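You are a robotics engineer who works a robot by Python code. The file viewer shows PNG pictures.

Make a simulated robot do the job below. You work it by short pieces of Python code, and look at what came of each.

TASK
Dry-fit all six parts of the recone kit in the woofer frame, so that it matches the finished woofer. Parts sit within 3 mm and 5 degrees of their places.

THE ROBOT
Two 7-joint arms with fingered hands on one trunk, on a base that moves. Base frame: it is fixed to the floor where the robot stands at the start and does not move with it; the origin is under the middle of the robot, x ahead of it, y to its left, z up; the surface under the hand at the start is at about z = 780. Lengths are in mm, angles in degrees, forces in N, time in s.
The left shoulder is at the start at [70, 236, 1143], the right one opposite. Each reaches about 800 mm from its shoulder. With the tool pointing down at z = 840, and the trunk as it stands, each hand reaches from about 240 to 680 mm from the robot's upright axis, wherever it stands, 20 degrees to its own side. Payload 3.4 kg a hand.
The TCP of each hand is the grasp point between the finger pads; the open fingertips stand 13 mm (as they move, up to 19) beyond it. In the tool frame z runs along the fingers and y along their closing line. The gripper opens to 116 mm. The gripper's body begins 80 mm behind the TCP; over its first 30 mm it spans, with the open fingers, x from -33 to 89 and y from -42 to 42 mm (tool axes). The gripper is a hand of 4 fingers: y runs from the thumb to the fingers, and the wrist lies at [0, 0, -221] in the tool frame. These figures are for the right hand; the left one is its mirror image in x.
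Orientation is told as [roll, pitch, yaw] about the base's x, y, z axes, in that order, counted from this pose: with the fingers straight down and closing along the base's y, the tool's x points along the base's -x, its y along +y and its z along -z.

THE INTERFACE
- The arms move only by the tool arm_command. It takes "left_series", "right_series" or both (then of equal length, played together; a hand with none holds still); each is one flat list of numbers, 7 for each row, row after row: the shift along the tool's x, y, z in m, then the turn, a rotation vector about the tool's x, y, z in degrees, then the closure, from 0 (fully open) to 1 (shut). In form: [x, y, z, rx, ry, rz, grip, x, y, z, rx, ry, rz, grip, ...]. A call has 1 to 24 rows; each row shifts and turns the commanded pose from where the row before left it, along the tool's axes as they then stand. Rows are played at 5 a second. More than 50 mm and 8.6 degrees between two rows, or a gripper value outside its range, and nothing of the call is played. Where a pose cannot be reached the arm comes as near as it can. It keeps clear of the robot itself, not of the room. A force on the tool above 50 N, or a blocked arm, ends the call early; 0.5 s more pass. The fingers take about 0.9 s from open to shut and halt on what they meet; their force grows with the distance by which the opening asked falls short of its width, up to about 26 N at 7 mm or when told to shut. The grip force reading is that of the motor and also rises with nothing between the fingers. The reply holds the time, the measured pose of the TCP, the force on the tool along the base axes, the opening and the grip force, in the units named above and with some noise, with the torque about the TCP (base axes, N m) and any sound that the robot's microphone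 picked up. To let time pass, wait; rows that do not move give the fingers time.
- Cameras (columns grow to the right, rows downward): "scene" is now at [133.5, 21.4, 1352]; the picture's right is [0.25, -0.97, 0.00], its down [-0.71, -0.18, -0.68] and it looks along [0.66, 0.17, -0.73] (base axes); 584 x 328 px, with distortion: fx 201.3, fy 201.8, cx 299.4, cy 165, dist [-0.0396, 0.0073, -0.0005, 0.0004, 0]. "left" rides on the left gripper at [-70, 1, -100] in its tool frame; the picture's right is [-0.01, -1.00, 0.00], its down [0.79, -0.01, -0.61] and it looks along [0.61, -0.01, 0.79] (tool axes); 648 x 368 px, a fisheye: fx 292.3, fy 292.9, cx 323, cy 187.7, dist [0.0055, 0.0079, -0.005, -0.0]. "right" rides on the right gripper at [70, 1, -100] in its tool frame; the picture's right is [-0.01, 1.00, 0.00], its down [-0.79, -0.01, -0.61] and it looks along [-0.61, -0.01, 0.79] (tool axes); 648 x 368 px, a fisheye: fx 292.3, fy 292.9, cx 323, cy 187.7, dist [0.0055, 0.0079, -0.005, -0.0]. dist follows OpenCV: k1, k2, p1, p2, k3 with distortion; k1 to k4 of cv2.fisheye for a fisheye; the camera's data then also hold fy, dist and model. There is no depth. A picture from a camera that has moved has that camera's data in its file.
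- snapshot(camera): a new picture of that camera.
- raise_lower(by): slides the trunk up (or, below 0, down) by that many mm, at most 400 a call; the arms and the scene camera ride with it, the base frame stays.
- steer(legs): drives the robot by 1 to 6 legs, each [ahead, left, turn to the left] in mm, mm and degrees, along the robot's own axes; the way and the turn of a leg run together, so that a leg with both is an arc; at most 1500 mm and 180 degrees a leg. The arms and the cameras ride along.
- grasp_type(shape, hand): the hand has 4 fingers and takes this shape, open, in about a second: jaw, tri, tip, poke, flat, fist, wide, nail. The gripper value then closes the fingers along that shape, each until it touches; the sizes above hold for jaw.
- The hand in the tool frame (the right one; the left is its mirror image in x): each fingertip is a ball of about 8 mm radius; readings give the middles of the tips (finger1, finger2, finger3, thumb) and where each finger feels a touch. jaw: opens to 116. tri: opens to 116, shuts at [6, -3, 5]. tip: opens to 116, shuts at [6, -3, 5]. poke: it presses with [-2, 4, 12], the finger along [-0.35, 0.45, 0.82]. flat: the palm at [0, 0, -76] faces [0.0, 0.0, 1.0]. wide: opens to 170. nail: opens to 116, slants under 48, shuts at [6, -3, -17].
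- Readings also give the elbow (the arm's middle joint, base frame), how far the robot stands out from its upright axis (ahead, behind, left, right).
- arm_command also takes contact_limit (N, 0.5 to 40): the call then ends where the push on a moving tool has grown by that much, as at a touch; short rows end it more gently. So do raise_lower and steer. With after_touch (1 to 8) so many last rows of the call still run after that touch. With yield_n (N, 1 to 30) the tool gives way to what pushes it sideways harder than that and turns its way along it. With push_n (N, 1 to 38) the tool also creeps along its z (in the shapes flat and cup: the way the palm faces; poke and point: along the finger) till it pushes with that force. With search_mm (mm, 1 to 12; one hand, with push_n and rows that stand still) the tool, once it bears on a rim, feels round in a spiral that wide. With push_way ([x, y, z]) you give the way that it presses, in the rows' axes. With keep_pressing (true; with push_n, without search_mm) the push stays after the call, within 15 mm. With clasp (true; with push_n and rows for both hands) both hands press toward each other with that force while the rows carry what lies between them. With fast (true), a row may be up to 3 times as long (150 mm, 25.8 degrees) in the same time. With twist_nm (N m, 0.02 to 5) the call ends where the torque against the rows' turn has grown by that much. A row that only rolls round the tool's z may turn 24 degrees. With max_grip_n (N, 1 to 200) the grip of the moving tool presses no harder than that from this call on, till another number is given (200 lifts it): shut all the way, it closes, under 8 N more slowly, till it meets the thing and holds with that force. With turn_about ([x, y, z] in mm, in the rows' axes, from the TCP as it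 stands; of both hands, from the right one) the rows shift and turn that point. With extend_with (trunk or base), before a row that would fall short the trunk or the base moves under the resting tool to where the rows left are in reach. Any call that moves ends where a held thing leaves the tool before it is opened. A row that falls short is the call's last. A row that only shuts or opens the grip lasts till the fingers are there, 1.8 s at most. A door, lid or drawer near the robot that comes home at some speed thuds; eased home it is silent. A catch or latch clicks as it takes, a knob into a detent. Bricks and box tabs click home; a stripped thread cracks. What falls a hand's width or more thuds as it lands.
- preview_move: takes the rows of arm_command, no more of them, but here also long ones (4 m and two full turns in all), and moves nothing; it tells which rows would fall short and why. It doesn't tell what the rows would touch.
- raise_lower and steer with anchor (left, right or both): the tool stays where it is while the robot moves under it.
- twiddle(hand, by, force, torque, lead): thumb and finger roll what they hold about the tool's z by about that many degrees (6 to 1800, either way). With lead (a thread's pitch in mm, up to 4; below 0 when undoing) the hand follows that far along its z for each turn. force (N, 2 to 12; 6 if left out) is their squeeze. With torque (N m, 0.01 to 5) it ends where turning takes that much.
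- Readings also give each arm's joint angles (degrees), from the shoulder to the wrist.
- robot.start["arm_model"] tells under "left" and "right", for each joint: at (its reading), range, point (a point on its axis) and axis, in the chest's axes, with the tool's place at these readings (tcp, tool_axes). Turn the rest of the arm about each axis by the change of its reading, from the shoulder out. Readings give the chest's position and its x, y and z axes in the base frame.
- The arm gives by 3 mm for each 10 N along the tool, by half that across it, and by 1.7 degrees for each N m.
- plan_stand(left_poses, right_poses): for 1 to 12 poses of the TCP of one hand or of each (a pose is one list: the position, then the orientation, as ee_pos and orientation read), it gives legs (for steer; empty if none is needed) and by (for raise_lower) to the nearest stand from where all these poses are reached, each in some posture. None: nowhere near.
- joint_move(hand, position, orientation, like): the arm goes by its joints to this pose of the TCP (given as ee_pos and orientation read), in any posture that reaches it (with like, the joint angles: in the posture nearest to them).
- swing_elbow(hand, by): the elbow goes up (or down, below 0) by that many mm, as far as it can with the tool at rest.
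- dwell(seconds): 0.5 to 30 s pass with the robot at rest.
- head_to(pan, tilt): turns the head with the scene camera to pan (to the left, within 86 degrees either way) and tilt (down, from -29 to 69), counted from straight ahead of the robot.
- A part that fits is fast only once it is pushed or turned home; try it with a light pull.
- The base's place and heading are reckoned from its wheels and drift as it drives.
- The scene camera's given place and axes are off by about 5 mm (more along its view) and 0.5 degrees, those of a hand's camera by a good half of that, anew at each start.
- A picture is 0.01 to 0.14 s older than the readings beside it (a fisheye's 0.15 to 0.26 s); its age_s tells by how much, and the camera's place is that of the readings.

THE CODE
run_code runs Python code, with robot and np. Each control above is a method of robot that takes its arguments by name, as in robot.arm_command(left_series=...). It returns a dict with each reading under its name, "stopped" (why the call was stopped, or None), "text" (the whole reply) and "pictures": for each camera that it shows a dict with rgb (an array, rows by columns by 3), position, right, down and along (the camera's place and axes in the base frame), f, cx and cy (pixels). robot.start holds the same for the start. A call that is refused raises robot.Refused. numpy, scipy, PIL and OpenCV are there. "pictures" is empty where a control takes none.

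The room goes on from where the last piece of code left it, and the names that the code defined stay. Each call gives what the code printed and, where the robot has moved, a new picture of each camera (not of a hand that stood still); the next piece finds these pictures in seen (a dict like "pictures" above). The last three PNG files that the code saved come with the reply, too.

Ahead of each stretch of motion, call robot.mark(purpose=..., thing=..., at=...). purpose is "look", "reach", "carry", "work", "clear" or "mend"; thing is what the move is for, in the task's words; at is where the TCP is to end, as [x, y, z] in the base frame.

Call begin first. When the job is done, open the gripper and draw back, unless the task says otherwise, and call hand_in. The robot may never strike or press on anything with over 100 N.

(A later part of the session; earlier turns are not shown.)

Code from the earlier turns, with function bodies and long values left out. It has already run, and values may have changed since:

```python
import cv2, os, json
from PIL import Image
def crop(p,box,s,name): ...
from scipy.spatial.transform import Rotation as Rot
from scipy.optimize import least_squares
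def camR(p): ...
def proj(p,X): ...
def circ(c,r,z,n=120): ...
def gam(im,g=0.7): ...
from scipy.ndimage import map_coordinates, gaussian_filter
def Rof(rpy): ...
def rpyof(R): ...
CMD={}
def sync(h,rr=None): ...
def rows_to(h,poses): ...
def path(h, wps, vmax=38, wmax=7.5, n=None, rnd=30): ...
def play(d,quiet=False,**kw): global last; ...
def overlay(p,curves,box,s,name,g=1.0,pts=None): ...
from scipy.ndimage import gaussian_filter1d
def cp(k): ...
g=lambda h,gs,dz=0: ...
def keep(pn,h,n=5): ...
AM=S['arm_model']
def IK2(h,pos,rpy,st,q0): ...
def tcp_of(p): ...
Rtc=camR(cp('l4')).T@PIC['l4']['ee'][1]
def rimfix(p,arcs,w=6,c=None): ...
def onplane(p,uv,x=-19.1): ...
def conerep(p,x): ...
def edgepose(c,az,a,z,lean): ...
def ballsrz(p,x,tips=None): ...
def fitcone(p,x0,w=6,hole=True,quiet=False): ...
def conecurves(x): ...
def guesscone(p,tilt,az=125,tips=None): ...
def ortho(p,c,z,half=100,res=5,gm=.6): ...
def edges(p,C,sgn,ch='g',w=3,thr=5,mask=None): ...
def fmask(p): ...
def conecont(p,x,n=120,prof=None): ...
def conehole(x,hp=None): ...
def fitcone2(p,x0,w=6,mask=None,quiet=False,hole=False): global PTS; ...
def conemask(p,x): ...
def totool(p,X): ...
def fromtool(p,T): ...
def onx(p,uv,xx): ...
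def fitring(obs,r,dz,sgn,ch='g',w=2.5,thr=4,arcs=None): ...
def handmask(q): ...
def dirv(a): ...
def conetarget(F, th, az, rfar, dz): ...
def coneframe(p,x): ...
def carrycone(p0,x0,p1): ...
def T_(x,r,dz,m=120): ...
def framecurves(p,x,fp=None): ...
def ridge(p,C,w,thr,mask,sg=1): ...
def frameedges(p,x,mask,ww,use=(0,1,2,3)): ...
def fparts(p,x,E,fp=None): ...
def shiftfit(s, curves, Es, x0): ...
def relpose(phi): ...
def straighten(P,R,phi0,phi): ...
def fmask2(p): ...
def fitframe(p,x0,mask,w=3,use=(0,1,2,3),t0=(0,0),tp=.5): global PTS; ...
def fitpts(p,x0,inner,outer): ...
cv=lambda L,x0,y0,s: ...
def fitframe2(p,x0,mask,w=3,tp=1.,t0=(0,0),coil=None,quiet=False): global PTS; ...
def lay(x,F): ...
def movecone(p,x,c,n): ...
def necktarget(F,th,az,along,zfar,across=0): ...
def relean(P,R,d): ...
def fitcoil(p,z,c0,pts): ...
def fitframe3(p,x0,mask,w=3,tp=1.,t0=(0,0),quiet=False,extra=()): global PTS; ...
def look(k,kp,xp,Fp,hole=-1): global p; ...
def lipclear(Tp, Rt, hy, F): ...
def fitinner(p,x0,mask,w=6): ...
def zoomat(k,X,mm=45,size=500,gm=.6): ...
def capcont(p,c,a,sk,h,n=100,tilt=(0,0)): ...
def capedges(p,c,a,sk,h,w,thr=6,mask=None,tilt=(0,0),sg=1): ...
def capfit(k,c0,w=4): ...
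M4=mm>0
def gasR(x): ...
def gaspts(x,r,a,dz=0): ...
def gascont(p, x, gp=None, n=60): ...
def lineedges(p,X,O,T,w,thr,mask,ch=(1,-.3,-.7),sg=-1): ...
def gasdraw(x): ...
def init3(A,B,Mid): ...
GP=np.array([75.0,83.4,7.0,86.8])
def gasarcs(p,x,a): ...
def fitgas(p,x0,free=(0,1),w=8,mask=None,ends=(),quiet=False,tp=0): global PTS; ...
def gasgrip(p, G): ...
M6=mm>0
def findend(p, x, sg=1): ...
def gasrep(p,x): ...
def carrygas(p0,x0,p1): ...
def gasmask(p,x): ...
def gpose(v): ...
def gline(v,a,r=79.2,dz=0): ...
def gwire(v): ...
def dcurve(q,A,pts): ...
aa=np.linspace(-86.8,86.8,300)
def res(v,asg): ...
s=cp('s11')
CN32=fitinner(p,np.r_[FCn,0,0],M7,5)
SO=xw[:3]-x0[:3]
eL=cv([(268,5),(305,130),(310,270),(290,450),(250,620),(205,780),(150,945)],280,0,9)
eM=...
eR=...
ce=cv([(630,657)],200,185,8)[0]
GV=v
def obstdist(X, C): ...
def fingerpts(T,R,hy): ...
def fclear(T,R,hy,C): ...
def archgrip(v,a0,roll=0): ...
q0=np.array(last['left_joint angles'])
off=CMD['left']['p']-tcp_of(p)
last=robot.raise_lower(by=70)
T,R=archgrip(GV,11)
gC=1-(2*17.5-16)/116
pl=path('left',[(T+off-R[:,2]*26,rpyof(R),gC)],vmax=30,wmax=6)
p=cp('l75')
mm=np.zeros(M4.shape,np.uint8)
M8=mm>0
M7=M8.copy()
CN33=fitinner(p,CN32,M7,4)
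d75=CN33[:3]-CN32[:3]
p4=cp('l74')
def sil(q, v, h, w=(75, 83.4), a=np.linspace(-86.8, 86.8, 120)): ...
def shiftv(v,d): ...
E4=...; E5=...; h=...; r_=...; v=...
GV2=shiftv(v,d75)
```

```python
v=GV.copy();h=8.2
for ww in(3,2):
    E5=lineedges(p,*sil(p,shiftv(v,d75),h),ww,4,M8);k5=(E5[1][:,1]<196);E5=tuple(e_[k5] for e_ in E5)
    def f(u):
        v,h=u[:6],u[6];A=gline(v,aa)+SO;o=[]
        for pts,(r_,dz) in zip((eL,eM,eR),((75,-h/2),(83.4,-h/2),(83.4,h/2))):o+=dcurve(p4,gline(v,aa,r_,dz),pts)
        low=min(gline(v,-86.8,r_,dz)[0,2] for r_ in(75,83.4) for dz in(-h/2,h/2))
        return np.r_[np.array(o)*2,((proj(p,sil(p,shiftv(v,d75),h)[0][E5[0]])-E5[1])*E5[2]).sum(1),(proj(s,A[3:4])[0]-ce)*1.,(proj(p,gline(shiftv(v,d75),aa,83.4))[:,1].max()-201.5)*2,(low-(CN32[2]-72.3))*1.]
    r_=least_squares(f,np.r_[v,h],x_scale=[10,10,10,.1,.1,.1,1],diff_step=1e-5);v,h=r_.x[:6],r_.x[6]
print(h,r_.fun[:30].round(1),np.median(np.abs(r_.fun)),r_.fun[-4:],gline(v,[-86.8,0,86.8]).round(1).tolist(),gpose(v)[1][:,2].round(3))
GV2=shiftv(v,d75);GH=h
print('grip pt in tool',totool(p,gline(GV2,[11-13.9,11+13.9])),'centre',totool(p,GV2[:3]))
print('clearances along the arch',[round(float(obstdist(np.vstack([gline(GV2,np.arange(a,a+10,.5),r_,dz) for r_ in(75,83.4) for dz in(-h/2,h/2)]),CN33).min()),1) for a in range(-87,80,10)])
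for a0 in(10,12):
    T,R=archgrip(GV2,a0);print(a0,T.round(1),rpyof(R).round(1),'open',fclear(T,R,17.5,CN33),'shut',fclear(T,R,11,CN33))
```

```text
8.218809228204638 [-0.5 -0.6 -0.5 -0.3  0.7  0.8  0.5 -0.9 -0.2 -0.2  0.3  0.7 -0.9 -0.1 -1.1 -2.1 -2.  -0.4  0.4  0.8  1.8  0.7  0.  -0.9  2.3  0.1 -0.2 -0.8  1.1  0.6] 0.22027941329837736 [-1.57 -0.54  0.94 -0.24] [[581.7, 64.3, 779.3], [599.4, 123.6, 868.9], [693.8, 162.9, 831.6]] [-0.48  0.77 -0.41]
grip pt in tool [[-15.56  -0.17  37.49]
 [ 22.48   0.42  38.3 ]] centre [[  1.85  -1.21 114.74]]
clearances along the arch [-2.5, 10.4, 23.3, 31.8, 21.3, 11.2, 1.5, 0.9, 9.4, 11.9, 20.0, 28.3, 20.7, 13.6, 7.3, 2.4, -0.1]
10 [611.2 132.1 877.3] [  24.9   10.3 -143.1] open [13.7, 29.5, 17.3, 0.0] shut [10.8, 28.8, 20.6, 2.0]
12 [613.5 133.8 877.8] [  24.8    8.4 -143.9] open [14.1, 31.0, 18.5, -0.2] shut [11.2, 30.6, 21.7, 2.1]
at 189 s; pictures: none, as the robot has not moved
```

```python
GP[2]=8.2
for a0 in(8,12,15,18,22):
    T,R=archgrip(GV2,a0);X,rad=fingerpts(T,R,16)[3];dd=obstdist(X,CN33)-rad;i=dd.argmin();d=X[i]-CN33[:3]
    print(a0,T.round(1),rpyof(R).round(1),'open',fclear(T,R,16,CN33),'shut',fclear(T,R,11,CN33),i*2,np.hypot(*d[:2]).round(1),d[2].round(1))
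```

```text
8 [608.9 130.3 876.8] [  25.1   12.1 -142.2] open [11.4, 27.8, 16.7, 0.3] shut [9.7, 27.1, 19.2, 2.1] 0 78.7 10.0
12 [613.5 133.8 877.8] [  24.8    8.4 -143.9] open [13.4, 31.0, 19.3, 0.3] shut [11.2, 30.6, 21.7, 2.1] 0 73.9 12.1
15 [617.1 136.3 878.3] [  24.6    5.7 -145.2] open [14.2, 33.3, 20.8, 0.9] shut [12.1, 31.6, 23.2, 2.9] 0 70.2 13.5
18 [620.8 138.8 878.6] [  24.5    3.  -146.5] open [15.4, 32.2, 19.9, 2.3] shut [13.4, 29.5, 21.0, 4.5] 0 66.5 14.6
22 [625.8 142.  878.7] [  24.5   -0.7 -148.1] open [17.5, 29.5, 16.7, 5.1] shut [15.7, 26.7, 17.8, 7.3] 0 61.4 15.9
at 189 s; pictures: none, as the robot has not moved
```

```python
T,R=archgrip(GV2,12);T=T-R[:,2]*.8
Rt=camR(p)@Rtc;Rc=R@Rt.T@CMD['left']['R'];P=CMD['left']['p']+T-tcp_of(p);gD=1-(2*16.5-16)/116
pl=path('left',[(P,rpyof(Rc),gD)],n=5)
robot.mark(purpose='mend',thing='gasket half',at=list(map(float,P)))
r=play({'left':pl+[pl[-1]]*3},contact_limit=3)
p=keep('l76','left');p=cp('l76');crop(gam(p['rgb'],.6),(200,0,450,280),4,'a.png')
CN34=fitinner(p,CN33,M7,4);GV3=shiftv(GV2,CN34[:3]-CN33[:3])
print('grip pt in tool',totool(p,gline(GV3,[12-13.9,12+13.9])),'centre',totool(p,GV3[:3]))
overlay(p,gwire(GV3),(200,0,450,280),4,'b.png',.6)
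```

```text
t 191.5 stopped: None
   left_ee_pos: [612.2, 132.9, 880.7]
   left_orientation: [24.9, 8.5, -144.0]
   left_wrist_force: [-0.2, 0.1, 2.2]
   left_mean force: [-0.35, -0.22, 1.33]
   left_wrist_torque: [0.01, 0.0, 0.02]
   left_width: 16.6
   left_grasp_force: 0.0
   left_shape: jaw
   left_fingertips: [[-18.8, 16.8, 5.1], [19.0, 17.1, 5.0], [18.3, -17.2, 5.4], [-17.9, -16.7, 4.2]]
   left_touch: [-, -, -, [-13.9, -16.8, 13.5]]
   left_joint angles: [21.4, 71.2, -77.9, 125.0, 16.0, -41.6, 28.2]
   left_elbow: [428.6, 430.1, 1242.3]
   left joints allow a turn about the tool's z of: [230.0, -230.0]
left measured-commanded [-0.27 -1.59  1.13]
  inner [660.67 163.41 850.24  -0.26  -0.56] 52 0.07
grip pt in tool [[-19.24  -2.78   8.03]
 [ 18.81  -2.79   8.12]] centre [[-0.39 -3.2  84.96]]
at 192 s; pictures: scene, left, a.png, b.png
```

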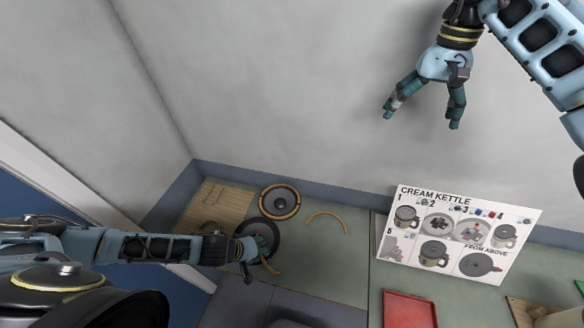

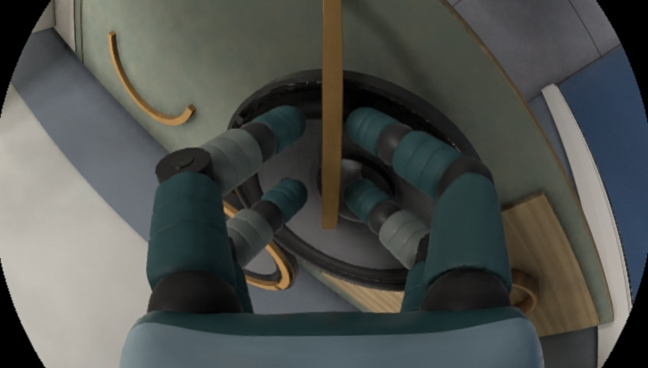

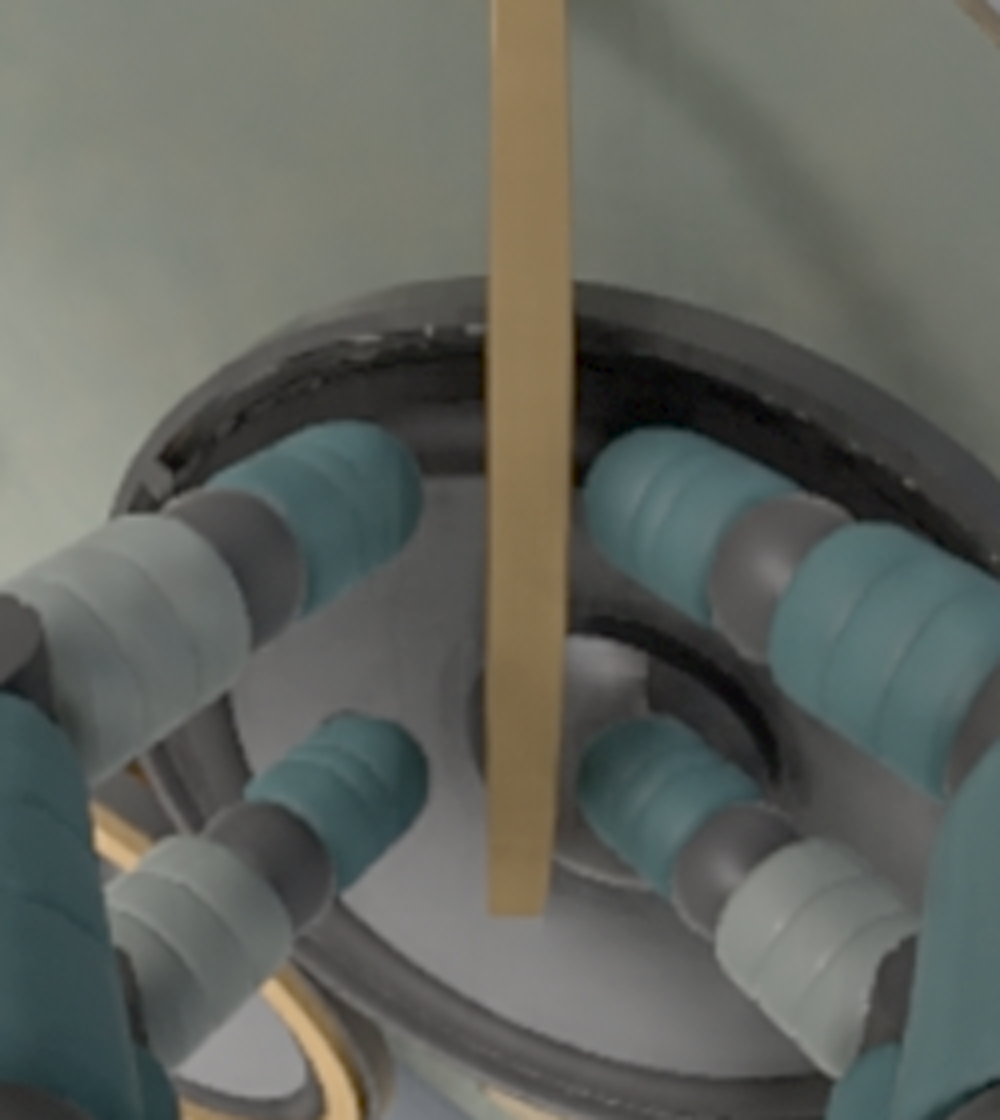

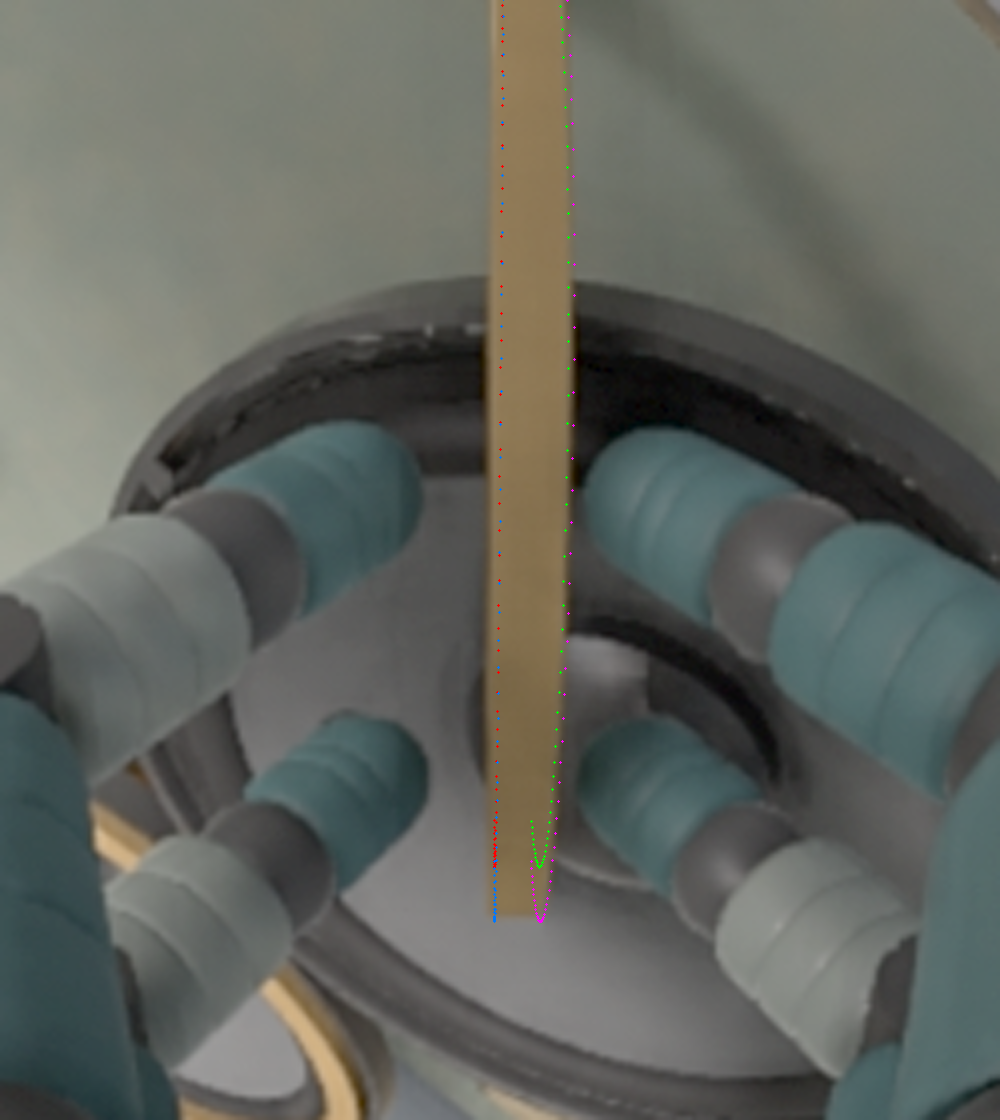

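```python
r=play({'left':g('left',[.9,.95,.98,.98,.98])},max_grip_n=3)
pl=[(CMD['left']['p']+[0,0,z],CMD['left']['R'],.98) for z in(2,6,11,15)]
robot.mark(purpose='mend',thing='gasket half',at=list(map(float,pl[-1][0])))
r=play({'left':pl+[pl[-1]]*3})
p=keep('l77','left');p=cp('l77');crop(gam(p['rgb'],.6),(200,0,450,280),4,'a.png')
def carryv(p0,v,p1):
    A=camR(p1)@camR(p0).T;return np.r_[p1['position']+A@(v[:3]-p0['position']),Rot.from_matrix(A@gpose(v)[1]).as_rotvec()]
GV4=carryv(cp('l76'),shiftv(GV3,(camR(cp('l76'))@Rtc)@[0,2.3,0]),p)
overlay(p,[sil(p,GV4,8.2)[0]],(200,0,450,280),4,'b.png',.6)
s=keep('s12','scene',12);s=cp('s12');overlay(s,[sil(s,shiftv(GV4,SO),8.2)[0]],(225,215,300,290),12,'c.png',.6)
```

```text
t 193.5 stopped: None
   left_ee_pos: [612.5, 133.3, 878.9]
   left_orientation: [24.9, 8.5, -144.0]
   left_wrist_force: [-0.1, 0.3, 0.1]
   left_mean force: [0.05, 0.23, 0.57]
   left_wrist_torque: [0.03, 0.0, 0.03]
   left_width: 9.4
   left_grasp_force: 3.2
   left_shape: jaw
   left_fingertips: [[-19.4, 11.0, 4.2], [19.0, 11.8, 4.5], [18.5, -9.7, 4.6], [-19.3, -11.5, 3.4]]
   left_touch: [[-17.9, 3.8, 2.3], [19.5, 3.7, 3.6], [18.3, -4.1, 3.6], [-18.7, -3.8, 4.3]]
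   left_joint angles: [21.3, 71.1, -77.9, 125.0, 15.7, -41.6, 28.3]
   left_elbow: [428.6, 430.1, 1242.3]
   left joints allow a turn about the tool's z of: [230.0, -230.0]
left measured-commanded [ 0.03 -1.19 -0.67]
t 195.2 stopped: None
   left_ee_pos: [614.3, 132.3, 894.7]
   left_orientation: [24.9, 8.5, -144.0]
   left_wrist_force: [0.5, 0.5, 0.1]
   left_mean force: [0.24, -0.13, 0.11]
   left_wrist_torque: [-0.03, -0.02, 0.01]
   left_width: 9.4
   left_grasp_force: 3.1
   left_shape: jaw
   left_fingertips: [[-19.4, 11.0, 4.2], [19.0, 11.8, 4.5], [18.5, -9.7, 4.6], [-19.3, -11.5, 3.4]]
   left_touch: [[-17.9, 4.0, 3.1], [19.5, 3.6, 4.3], [17.3, -4.3, 4.2], [-18.8, -4.0, 4.2]]
   left_joint angles: [22.2, 73.0, -77.2, 127.8, 17.7, -42.9, 27.6]
   left_elbow: [424.2, 430.2, 1248.8]
   left joints allow a turn about the tool's z of: [230.0, -230.0]
left measured-commanded [ 1.83 -2.19  0.13]
at 195 s; pictures: scene, left, a.png, b.png, c.png
```

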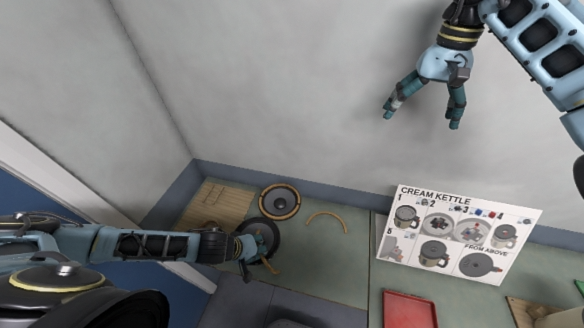

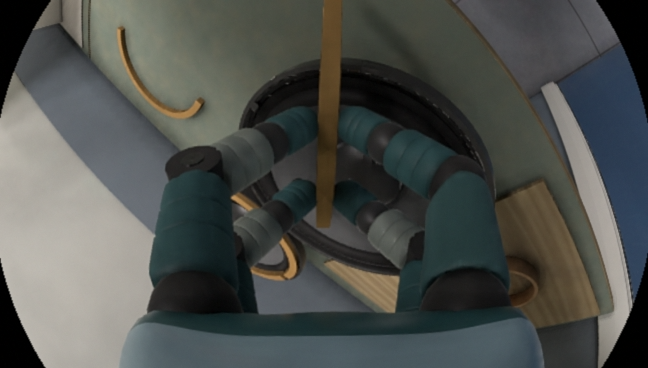

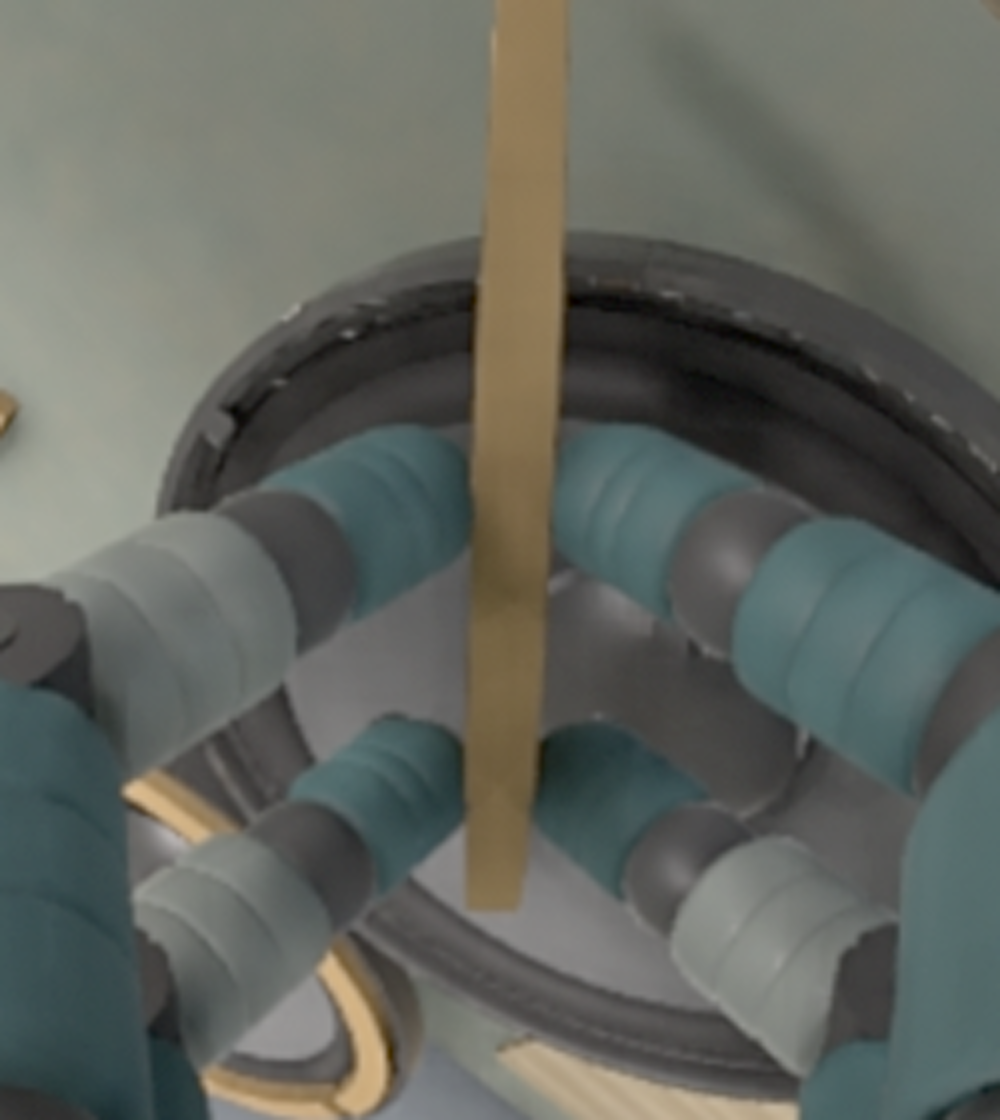

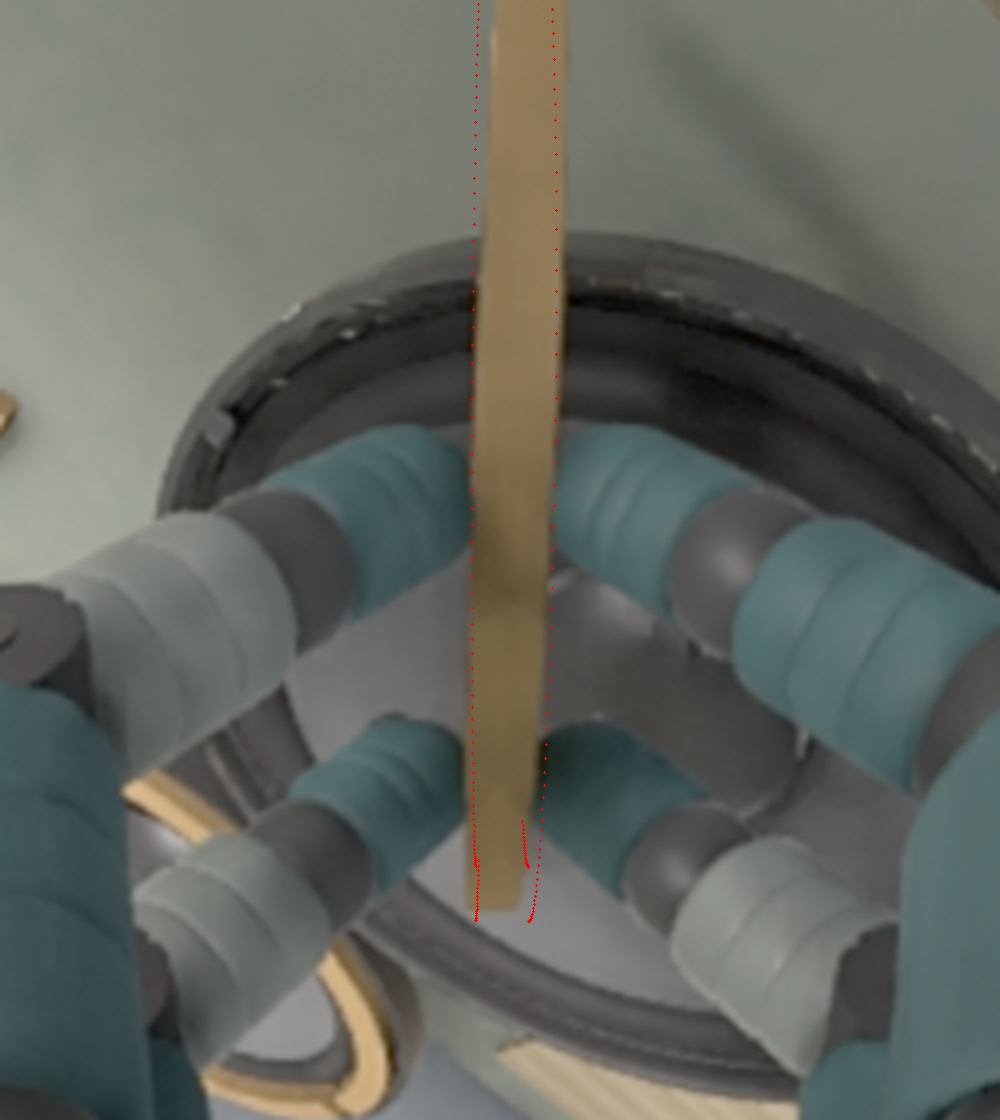

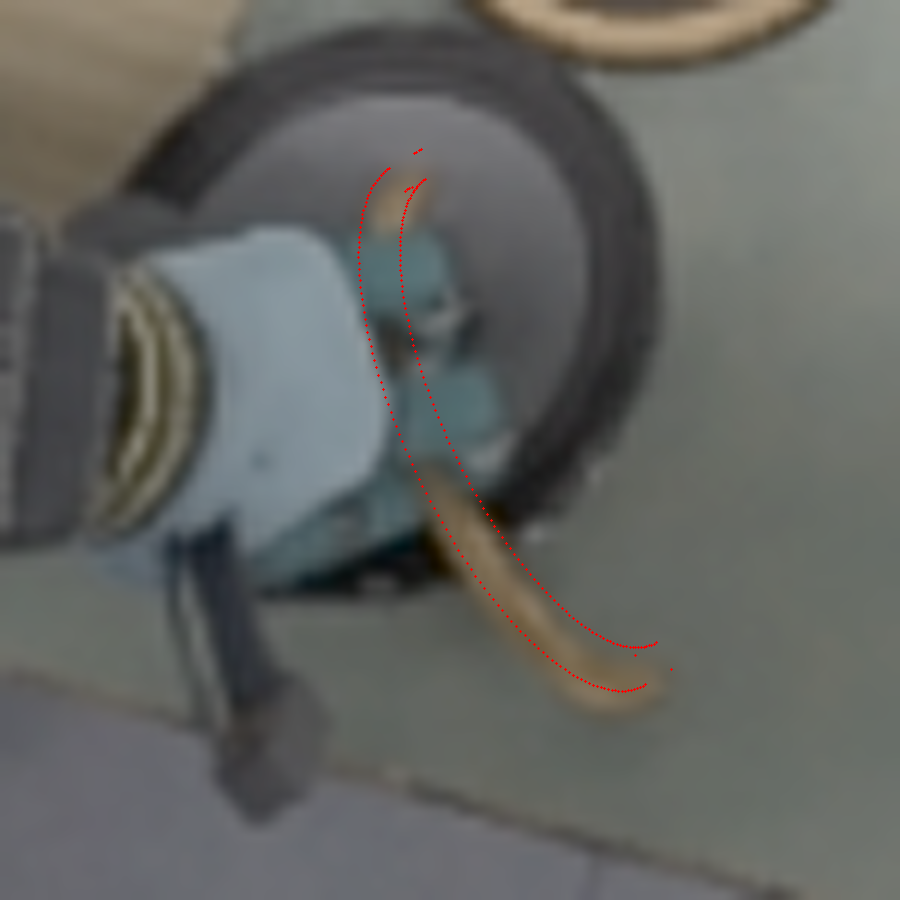

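```python
GH=8.2
def scenepair(kl,ks,x0,m,sm_):
    q=cp(kl);sc=cp(ks);C=fitinner(q,x0,m,4);xw=C.copy()
    for it in range(4):
        I,O=conecont(sc,xw,200);E1=edges(sc,I,-1,'g',2.5 if it==0 else 1.2,1.5,sm_)
        d,v,m_,sd=shiftfit(sc,[(I,1)],[E1],xw);xw[:3]+=d
    print('  scene shift',xw[:3]-C[:3],len(E1[0]),sd);return C,xw[:3]-C[:3]
def colmask(sc,grow=3):
    a=sc['rgb'].astype(float);m=((a[...,2]-a[...,0]>12)&(a[...,1]-a[...,0]>6))|(a[...,0]-a[...,2]>10)
    return cv2.dilate(m.astype(np.uint8),np.ones((grow,grow),np.uint8))>0
CN35,SO=scenepair('l77','s12',CN34,M6|(np.arange(648)[None]>312)&(np.arange(648)[None]<346)&(np.arange(368)[:,None]<232),colmask(s))
def endobs(q,v,sg,w=3):
    # where the band ends in the picture, along its own direction
    A=gline(v,sg*np.array([86.8,83.]));U=proj(q,A);t=U[0]-U[1];t/=np.linalg.norm(t);ss=np.arange(-w-3,w+3.01,.2)
    cor=proj(q,np.vstack([gline(v,sg*86.8,r_,dz) for r_ in(75,83.4) for dz in(-GH/2,GH/2)]));ext=np.sort((cor-U[0])@t)[2:].mean()
    Q=U[0]+t*(ext+ss)[:,None];im=q['rgb'].astype(float)@[1,-.3,-.7];val=map_coordinates(im,[Q[:,1],Q[:,0]],order=3,mode='nearest')
    F=-gaussian_filter1d(val,3,order=1)*5;i=np.where(np.abs(ss)<=w,F,-1e9).argmax();return Q[i],t,F[i]
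def endres(q,v,sg,ob):
    cor=proj(q,np.vstack([gline(v,sg*86.8,r_,dz) for r_ in(75,83.4) for dz in(-GH/2,GH/2)]));return np.sort((cor-ob[0])@ob[1])[2:].mean()
def fitv(q,sc,so,v0,mask,vmax=400,endsS=(-1,1),endsL=(),tan=None,w=4,prior=(.3,10.),smask=None):
    v=np.array(v0,float);R0_=gpose(v)[1]
    for ww in(w,max(2,w/2),1.5):
        E=lineedges(q,*sil(q,v,GH),ww,4,mask);k=E[1][:,1]<vmax;E=tuple(e_[k] for e_ in E)
        Es=lineedges(sc,*sil(sc,shiftv(v,so),GH),min(ww,2.5),1.5,smask)
        oS={sg:endobs(sc,shiftv(v,so),sg) for sg in endsS};oL={sg:endobs(q,v,sg,6) for sg in endsL}
        def mk_(u):return np.r_[v[:3]+u[:3],Rot.from_matrix(Rot.from_rotvec(u[3:6]/80).as_matrix()@gpose(v)[1]).as_rotvec()]
        def parts(u):
            y=mk_(u);ys=shiftv(y,so)
            return [((proj(q,sil(q,y,GH)[0][E[0]])-E[1])*E[2]).sum(1),(((proj(sc,sil(sc,ys,GH)[0][Es[0]])-Es[1])*Es[2]).sum(1)-u[6])*.7 if len(Es[0]) else np.zeros(0),
              np.repeat([endres(sc,ys,sg,o)-u[6] for sg,o in oS.items()],6),np.repeat([endres(q,y,sg,o) for sg,o in oL.items()],6),np.repeat([] if tan is None else [proj(q,gline(y,aa,83.4))[:,1].max()-tan],6),(y[:3]-np.array(v0)[:3])*prior[0]*.2]
        r_=least_squares(lambda u:np.concatenate(parts(u)),np.zeros(7)+1e-3,loss='cauchy',f_scale=.5,diff_step=None);pr=parts(r_.x);v=mk_(r_.x)
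    print('  fit',[len(x) for x in pr[:2]],[float(np.median(np.abs(x)).round(2)) if len(x) else None for x in pr[:2]],'ends',pr[2][::6],pr[3][::6],'tan',pr[4][::6],'bias',r_.x[6].round(2),[round(float(o[2]),1) for o in oS.values()])
    global PTS,PTSS;PTS=E[1];PTSS=np.vstack([Es[1]]+[o[0] for o in oS.values()]);return v
def inhand(q,v):
    R_=camR(q)@Rtc;A=R_.T@gpose(v)[1];c=totool(q,v[:3])[0];m=np.array([-.65,0,8.3])-c;l=A.T@m
    print('  in hand: centre',c,'grip angle %.1f, grip radius %.1f, off plane %.1f'%(np.degrees(np.arctan2(l[1],l[0])),np.hypot(*l[:2]),l[2]),'normal',A[:,2]*57.3)
GV5=fitv(p,s,SO,GV4,None,vmax=222,tan=227.3);inhand(p,GV5);inhand(p,GV4)
overlay(s,[sil(s,shiftv(GV5,SO),8.2)[0]],(225,215,300,290),12,'c.png',.6,PTSS)
```

```text
inner [583.41 196.36 896.03 -50.31 -13.2 ] 2 0.34
  scene shift [-1.87  1.75  0.1 ] 41 [0.61 0.39 0.05]
  fit [143, 209] [0.18, 0.36] ends [0.02 0.02] [] tan [-0.31] bias -0.0 [7.8, 7.6]
  in hand: centre [ 1.17 -1.14 88.98] grip angle 11.9, grip radius 80.7, off plane -0.0 normal [  1.65 -57.27  -0.82]
  in hand: centre [-0.39 -0.9  84.96] grip angle 11.7, grip radius 76.7, off plane -0.5 normal [ -0.01 -57.3   -0.3 ]
at 195 s; pictures: c.png
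```

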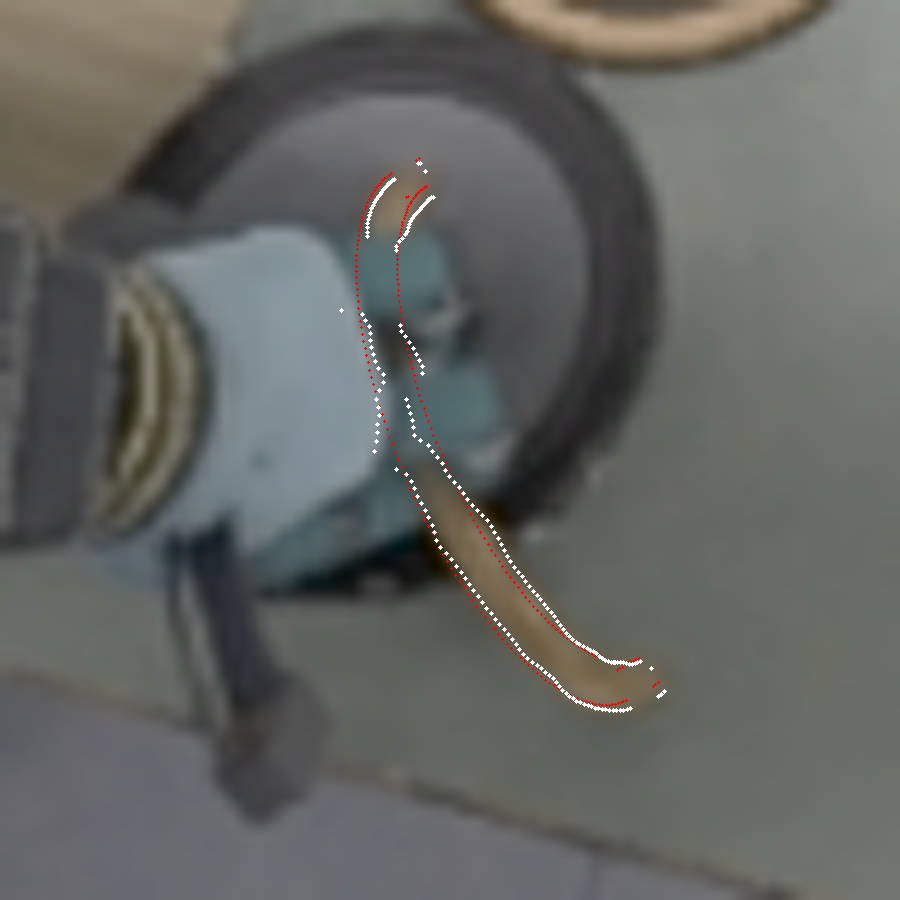

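```python
import inspect
q=cp('l77');sc=cp('s12')
Image.fromarray(cv2.resize(gam(q['rgb'],.6),None,fx=2,fy=2,interpolation=cv2.INTER_CUBIC)).save('a.png')
Image.fromarray(cv2.resize(gam(sc['rgb'],.7),None,fx=2,fy=2,interpolation=cv2.INTER_CUBIC)).save('b.png')
```

```text
at 195 s; pictures: a.png, b.png
```

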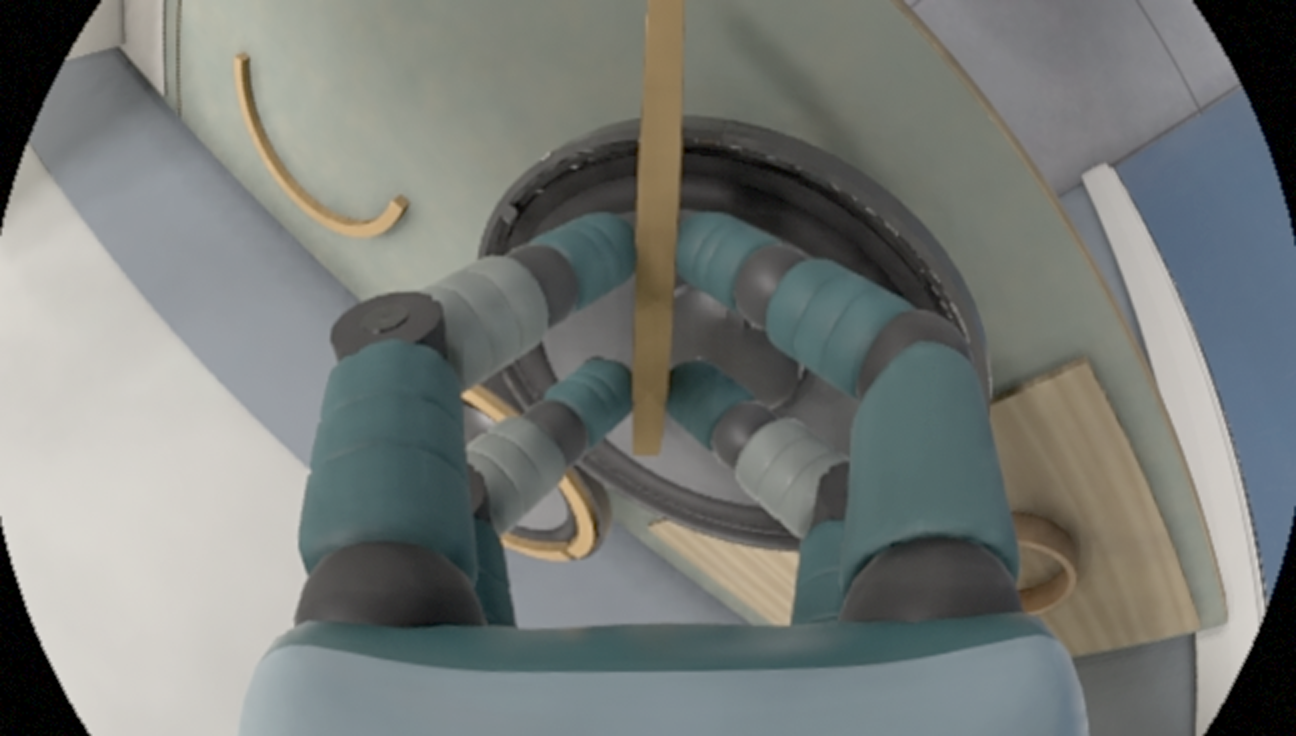

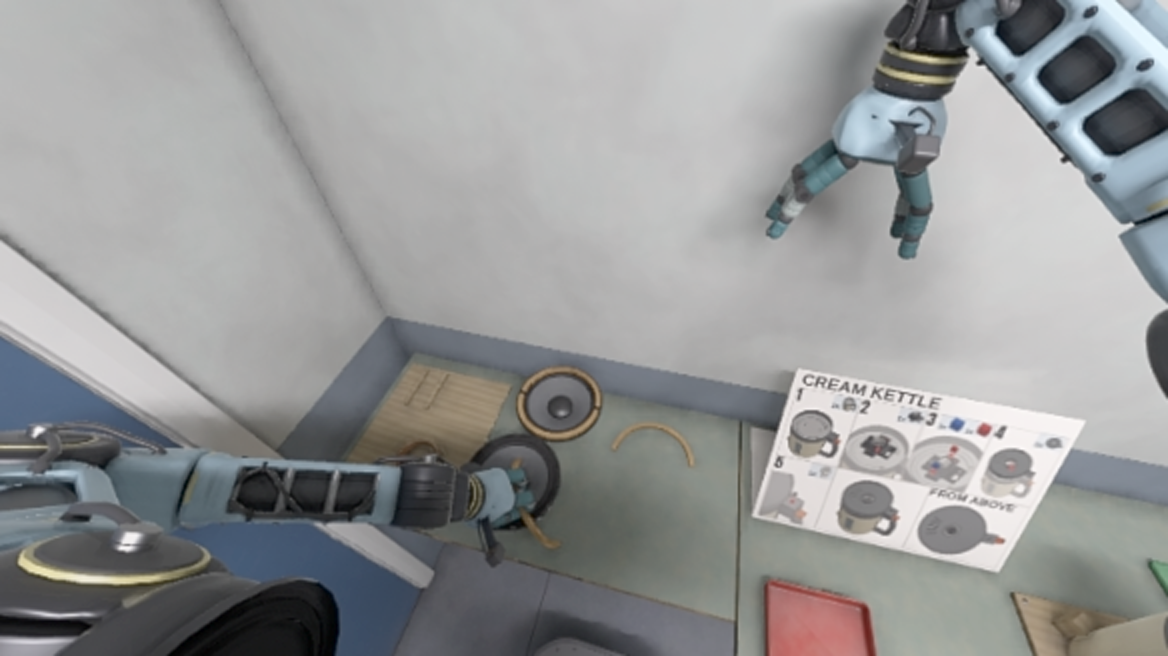

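```python
q=cp('l77');sc=cp('s12');SO=np.array([2.5,-.8,1.])
for v in(GV4,GV5):
    inhand(q,v);print(gline(v,[-86.8,0,86.8]))
overlay(sc,[np.vstack(gwire(shiftv(GV4,SO))),np.vstack(gwire(shiftv(GV5,SO))),circ(CN34[:3]+SO+[0,0,4.2],88.1)if False else conecont(sc,np.r_[CN34[:3]+SO,0,0])[1]],(225,208,295,285),12,'a.png',.6)
overlay(q,[np.vstack(gwire(GV4)),np.vstack(gwire(GV5)),*conecont(q,CN34)],(220,0,520,290),3,'b.png',.6)
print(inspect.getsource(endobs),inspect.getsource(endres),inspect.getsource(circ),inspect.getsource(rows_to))
print(tcp_of(q),CMD['left']['p'],rpyof(camR(q)@Rtc),rpyof(CMD['left']['R']))
```

```text
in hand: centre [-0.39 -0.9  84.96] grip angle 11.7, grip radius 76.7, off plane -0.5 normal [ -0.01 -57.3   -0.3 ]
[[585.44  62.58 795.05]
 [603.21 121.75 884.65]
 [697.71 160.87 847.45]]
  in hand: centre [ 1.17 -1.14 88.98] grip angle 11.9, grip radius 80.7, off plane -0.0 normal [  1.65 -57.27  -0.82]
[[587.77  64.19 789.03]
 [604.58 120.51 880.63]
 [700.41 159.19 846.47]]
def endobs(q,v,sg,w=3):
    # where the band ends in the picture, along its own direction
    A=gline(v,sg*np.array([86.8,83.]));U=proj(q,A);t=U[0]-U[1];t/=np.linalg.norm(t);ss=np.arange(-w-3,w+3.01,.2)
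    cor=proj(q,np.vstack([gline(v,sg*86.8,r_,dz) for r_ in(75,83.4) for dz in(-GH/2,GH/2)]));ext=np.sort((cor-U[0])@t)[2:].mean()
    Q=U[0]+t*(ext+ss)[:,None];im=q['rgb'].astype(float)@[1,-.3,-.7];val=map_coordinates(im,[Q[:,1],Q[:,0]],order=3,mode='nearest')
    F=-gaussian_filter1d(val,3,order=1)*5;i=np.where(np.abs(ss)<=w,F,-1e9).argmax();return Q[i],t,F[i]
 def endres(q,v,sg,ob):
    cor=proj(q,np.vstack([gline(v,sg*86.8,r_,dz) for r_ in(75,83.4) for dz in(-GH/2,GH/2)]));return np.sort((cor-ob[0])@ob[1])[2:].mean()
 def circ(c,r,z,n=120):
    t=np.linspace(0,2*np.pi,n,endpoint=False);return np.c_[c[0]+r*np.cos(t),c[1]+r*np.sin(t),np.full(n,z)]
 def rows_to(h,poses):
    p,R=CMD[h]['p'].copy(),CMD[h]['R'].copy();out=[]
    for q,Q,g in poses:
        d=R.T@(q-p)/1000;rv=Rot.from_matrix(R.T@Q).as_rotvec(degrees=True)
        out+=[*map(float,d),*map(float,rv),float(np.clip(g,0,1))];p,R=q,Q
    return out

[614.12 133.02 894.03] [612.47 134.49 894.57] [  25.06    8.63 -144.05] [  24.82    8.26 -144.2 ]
at 195 s; pictures: a.png, b.png
```

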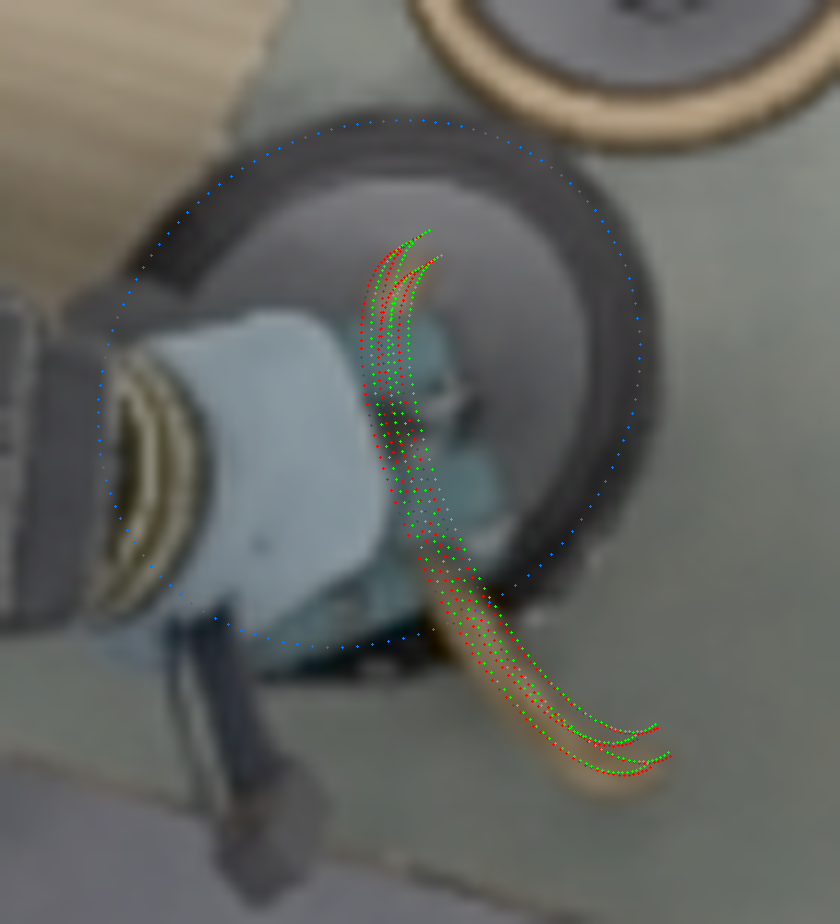

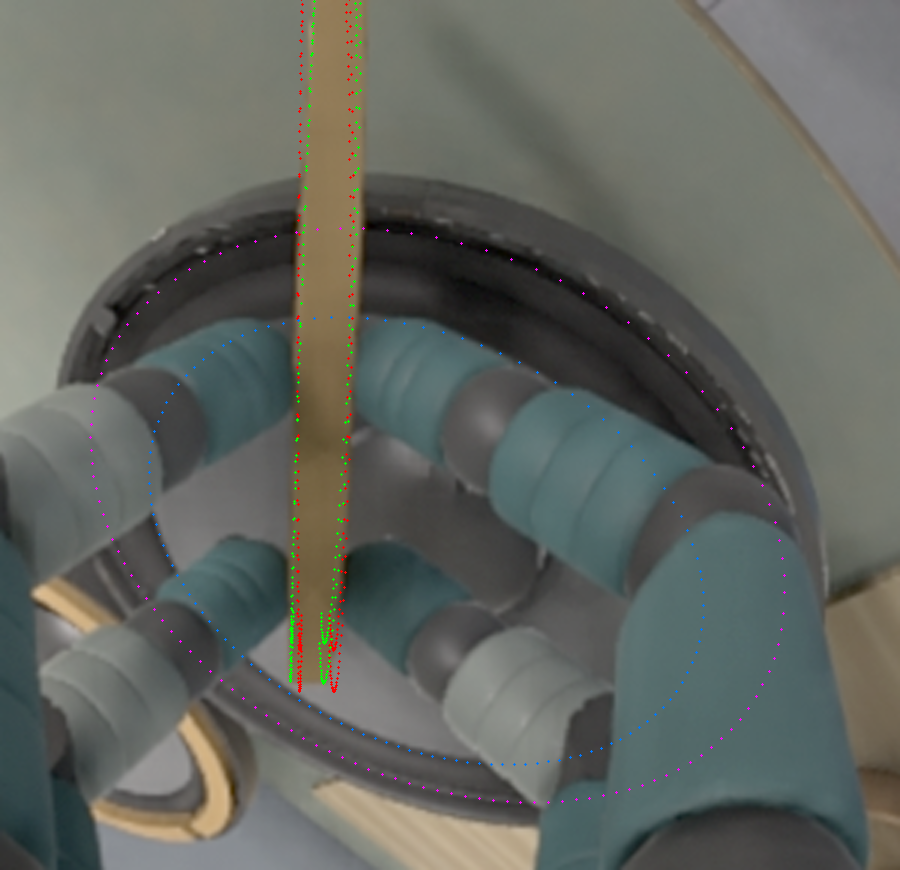

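```python
GV6=np.r_[fromtool(q,[1.0,-1.1,85.2])[0],GV5[3:]];inhand(q,GV6)
def inh(q,v):
    R_=camR(q)@Rtc;return totool(q,v[:3])[0],R_.T@gpose(v)[1]
IH=inh(q,GV6)
def gtarget(C,tau,Xe,h,az=174.1,dy=0):
    t=np.radians(tau);u=np.r_[dirv(az)[:2],0];ez=np.array([0,0,1.]);X=u*np.cos(t)+ez*np.sin(t);Y=np.r_[dirv(az-90)[:2],0];Rg=np.c_[X,Y,np.cross(X,Y)]
    return np.r_[C[:3]+u*Xe+ez*h+Y*dy-Rg@[4.42,0,4.1],Rot.from_matrix(Rg).as_rotvec()]
PIN=np.array([-.65,-.45,8.3])
def handfor(v,ih,roll=0):
    c,Rg=gpose(v);R=Rg@ih[1].T;T=c-R@ih[0];m=T+R@PIN;R2=R@Rot.from_rotvec([np.radians(roll),0,0]).as_matrix();return m-R2@PIN,R2
def gpts(v):
    a=np.linspace(-86.8,86.8,120);return np.vstack([gline(v,a,r_,dz) for r_ in(75,83.4) for dz in(-4.1,4.1)])
q0=np.array(last['left_joint angles']);ST=(272.7,-46,-5,1345.)
for tau,roll in[(45,0),(39,0),(33,0),(28,0),(23,0),(20,0),(20,5),(20,10),(18,10),(18,15),(17,20),(17,-20)]:
    v=gtarget(CN34,tau,6,.2);T,R=handfor(v,IH,roll);qq,mg,el=IK2('left',T,rpyof(R),ST,q0)
    print(tau,roll,T.round(1),rpyof(R).round(1),'lean %.0f'%np.degrees(np.arccos(-R[2,2])),'marg %.1f'%mg,qq.round(0),el.round(0),fclear(T,R,12,CN34),obstdist(gpts(v),CN34).min().round(1))
print(AM['left']['range'])
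```

```text
in hand: centre [ 1.  -1.1 85.2] grip angle 12.0, grip radius 76.9, off plane -0.1 normal [  1.65 -57.27  -0.82]
45 0 [604.  187.8 909. ] [  46.4  -10.5 -104.1] lean 47 marg 17.1 [  7.  83. -79. 127. -48. -38. 124.] [ 395.  448. 1286.] [56.1, 47.2, 28.5, 33.7] 0.0
39 0 [598.2 188.4 903.1] [  52.4   -9.6 -105.2] lean 53 marg 21.0 [  6.  80. -83. 123. -62. -43. 132.] [ 394.  445. 1272.] [49.6, 41.3, 21.2, 27.3] 0.0
33 0 [593.1 189.  896.7] [  58.4   -8.5 -106.1] lean 59 marg 26.0 [  7.  77. -89. 118. -72. -50. 139.] [ 395.  440. 1255.] [42.0, 35.1, 13.6, 18.9] 0.0
28 0 [589.3 189.4 891. ] [  63.4   -7.6 -106.8] lean 64 marg 29.5 [  9.  73. -94. 113. -79. -57. 142.] [ 397.  433. 1240.] [35.4, 32.6, 7.4, 12.0] 0.0
23 0 [586.  189.7 884.9] [  68.3   -6.6 -107.4] lean 68 marg 26.4 [ 11.  69. -99. 107. -83. -63. 146.] [ 401.  425. 1223.] [32.3, 27.9, 1.3, 5.3] 0.0
20 0 [584.3 189.9 881.2] [  71.3   -6.  -107.8] lean 71 marg 24.8 [  12.   66. -101.  104.  -85.  -67.  147.] [ 404.  419. 1212.] [29.0, 25.1, -2.2, 1.4] 0.0
20 5 [584.6 189.8 881.8] [  66.3   -6.  -107.8] lean 66 marg 28.1 [ 11.  70. -97. 108. -82. -61. 144.] [ 400.  427. 1226.] [28.6, 24.6, -0.5, 3.3] 0.0
20 10 [585.  189.8 882.4] [  61.3   -6.  -107.8] lean 61 marg 31.2 [  9.  73. -93. 113. -77. -55. 140.] [ 396.  433. 1239.] [28.1, 24.1, 1.2, 5.0] 0.0
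18 10 [583.9 189.9 879.9] [  63.2   -5.6 -108. ] lean 63 marg 30.7 [  9.  71. -95. 111. -79. -57. 141.] [ 398.  430. 1232.] [25.9, 22.2, -1.3, 2.3] 0.0
18 15 [584.3 189.8 880.5] [  58.2   -5.6 -108. ] lean 58 marg 29.3 [  7.  74. -91. 115. -74. -51. 137.] [ 395.  436. 1244.] [25.3, 21.6, 0.1, 3.8] 0.0
17 20 [584.2 189.8 879.8] [  54.2   -5.4 -108.1] lean 54 marg 26.6 [  6.  76. -87. 117. -68. -47. 132.] [ 393.  439. 1252.] [23.6, 20.1, 0.1, 3.7] 0.0
17 -20 [582.3 189.9 874.5] [  94.2   -5.4 -108.1] lean 94 marg 13.4 [  15.   46. -113.   75.  -90.  -96.  159.] [ 418.  358. 1142.] [26.7, 23.2, -9.0, -8.9] 0.0
[[-66.0, 170.0], [-23.0, 147.0], [-147.0, 147.0], [2.0, 144.0], [-164.0, 164.0], [-115.0, 115.0], [-172.0, 172.0]]
at 195 s; pictures: none, as the robot has not moved
```

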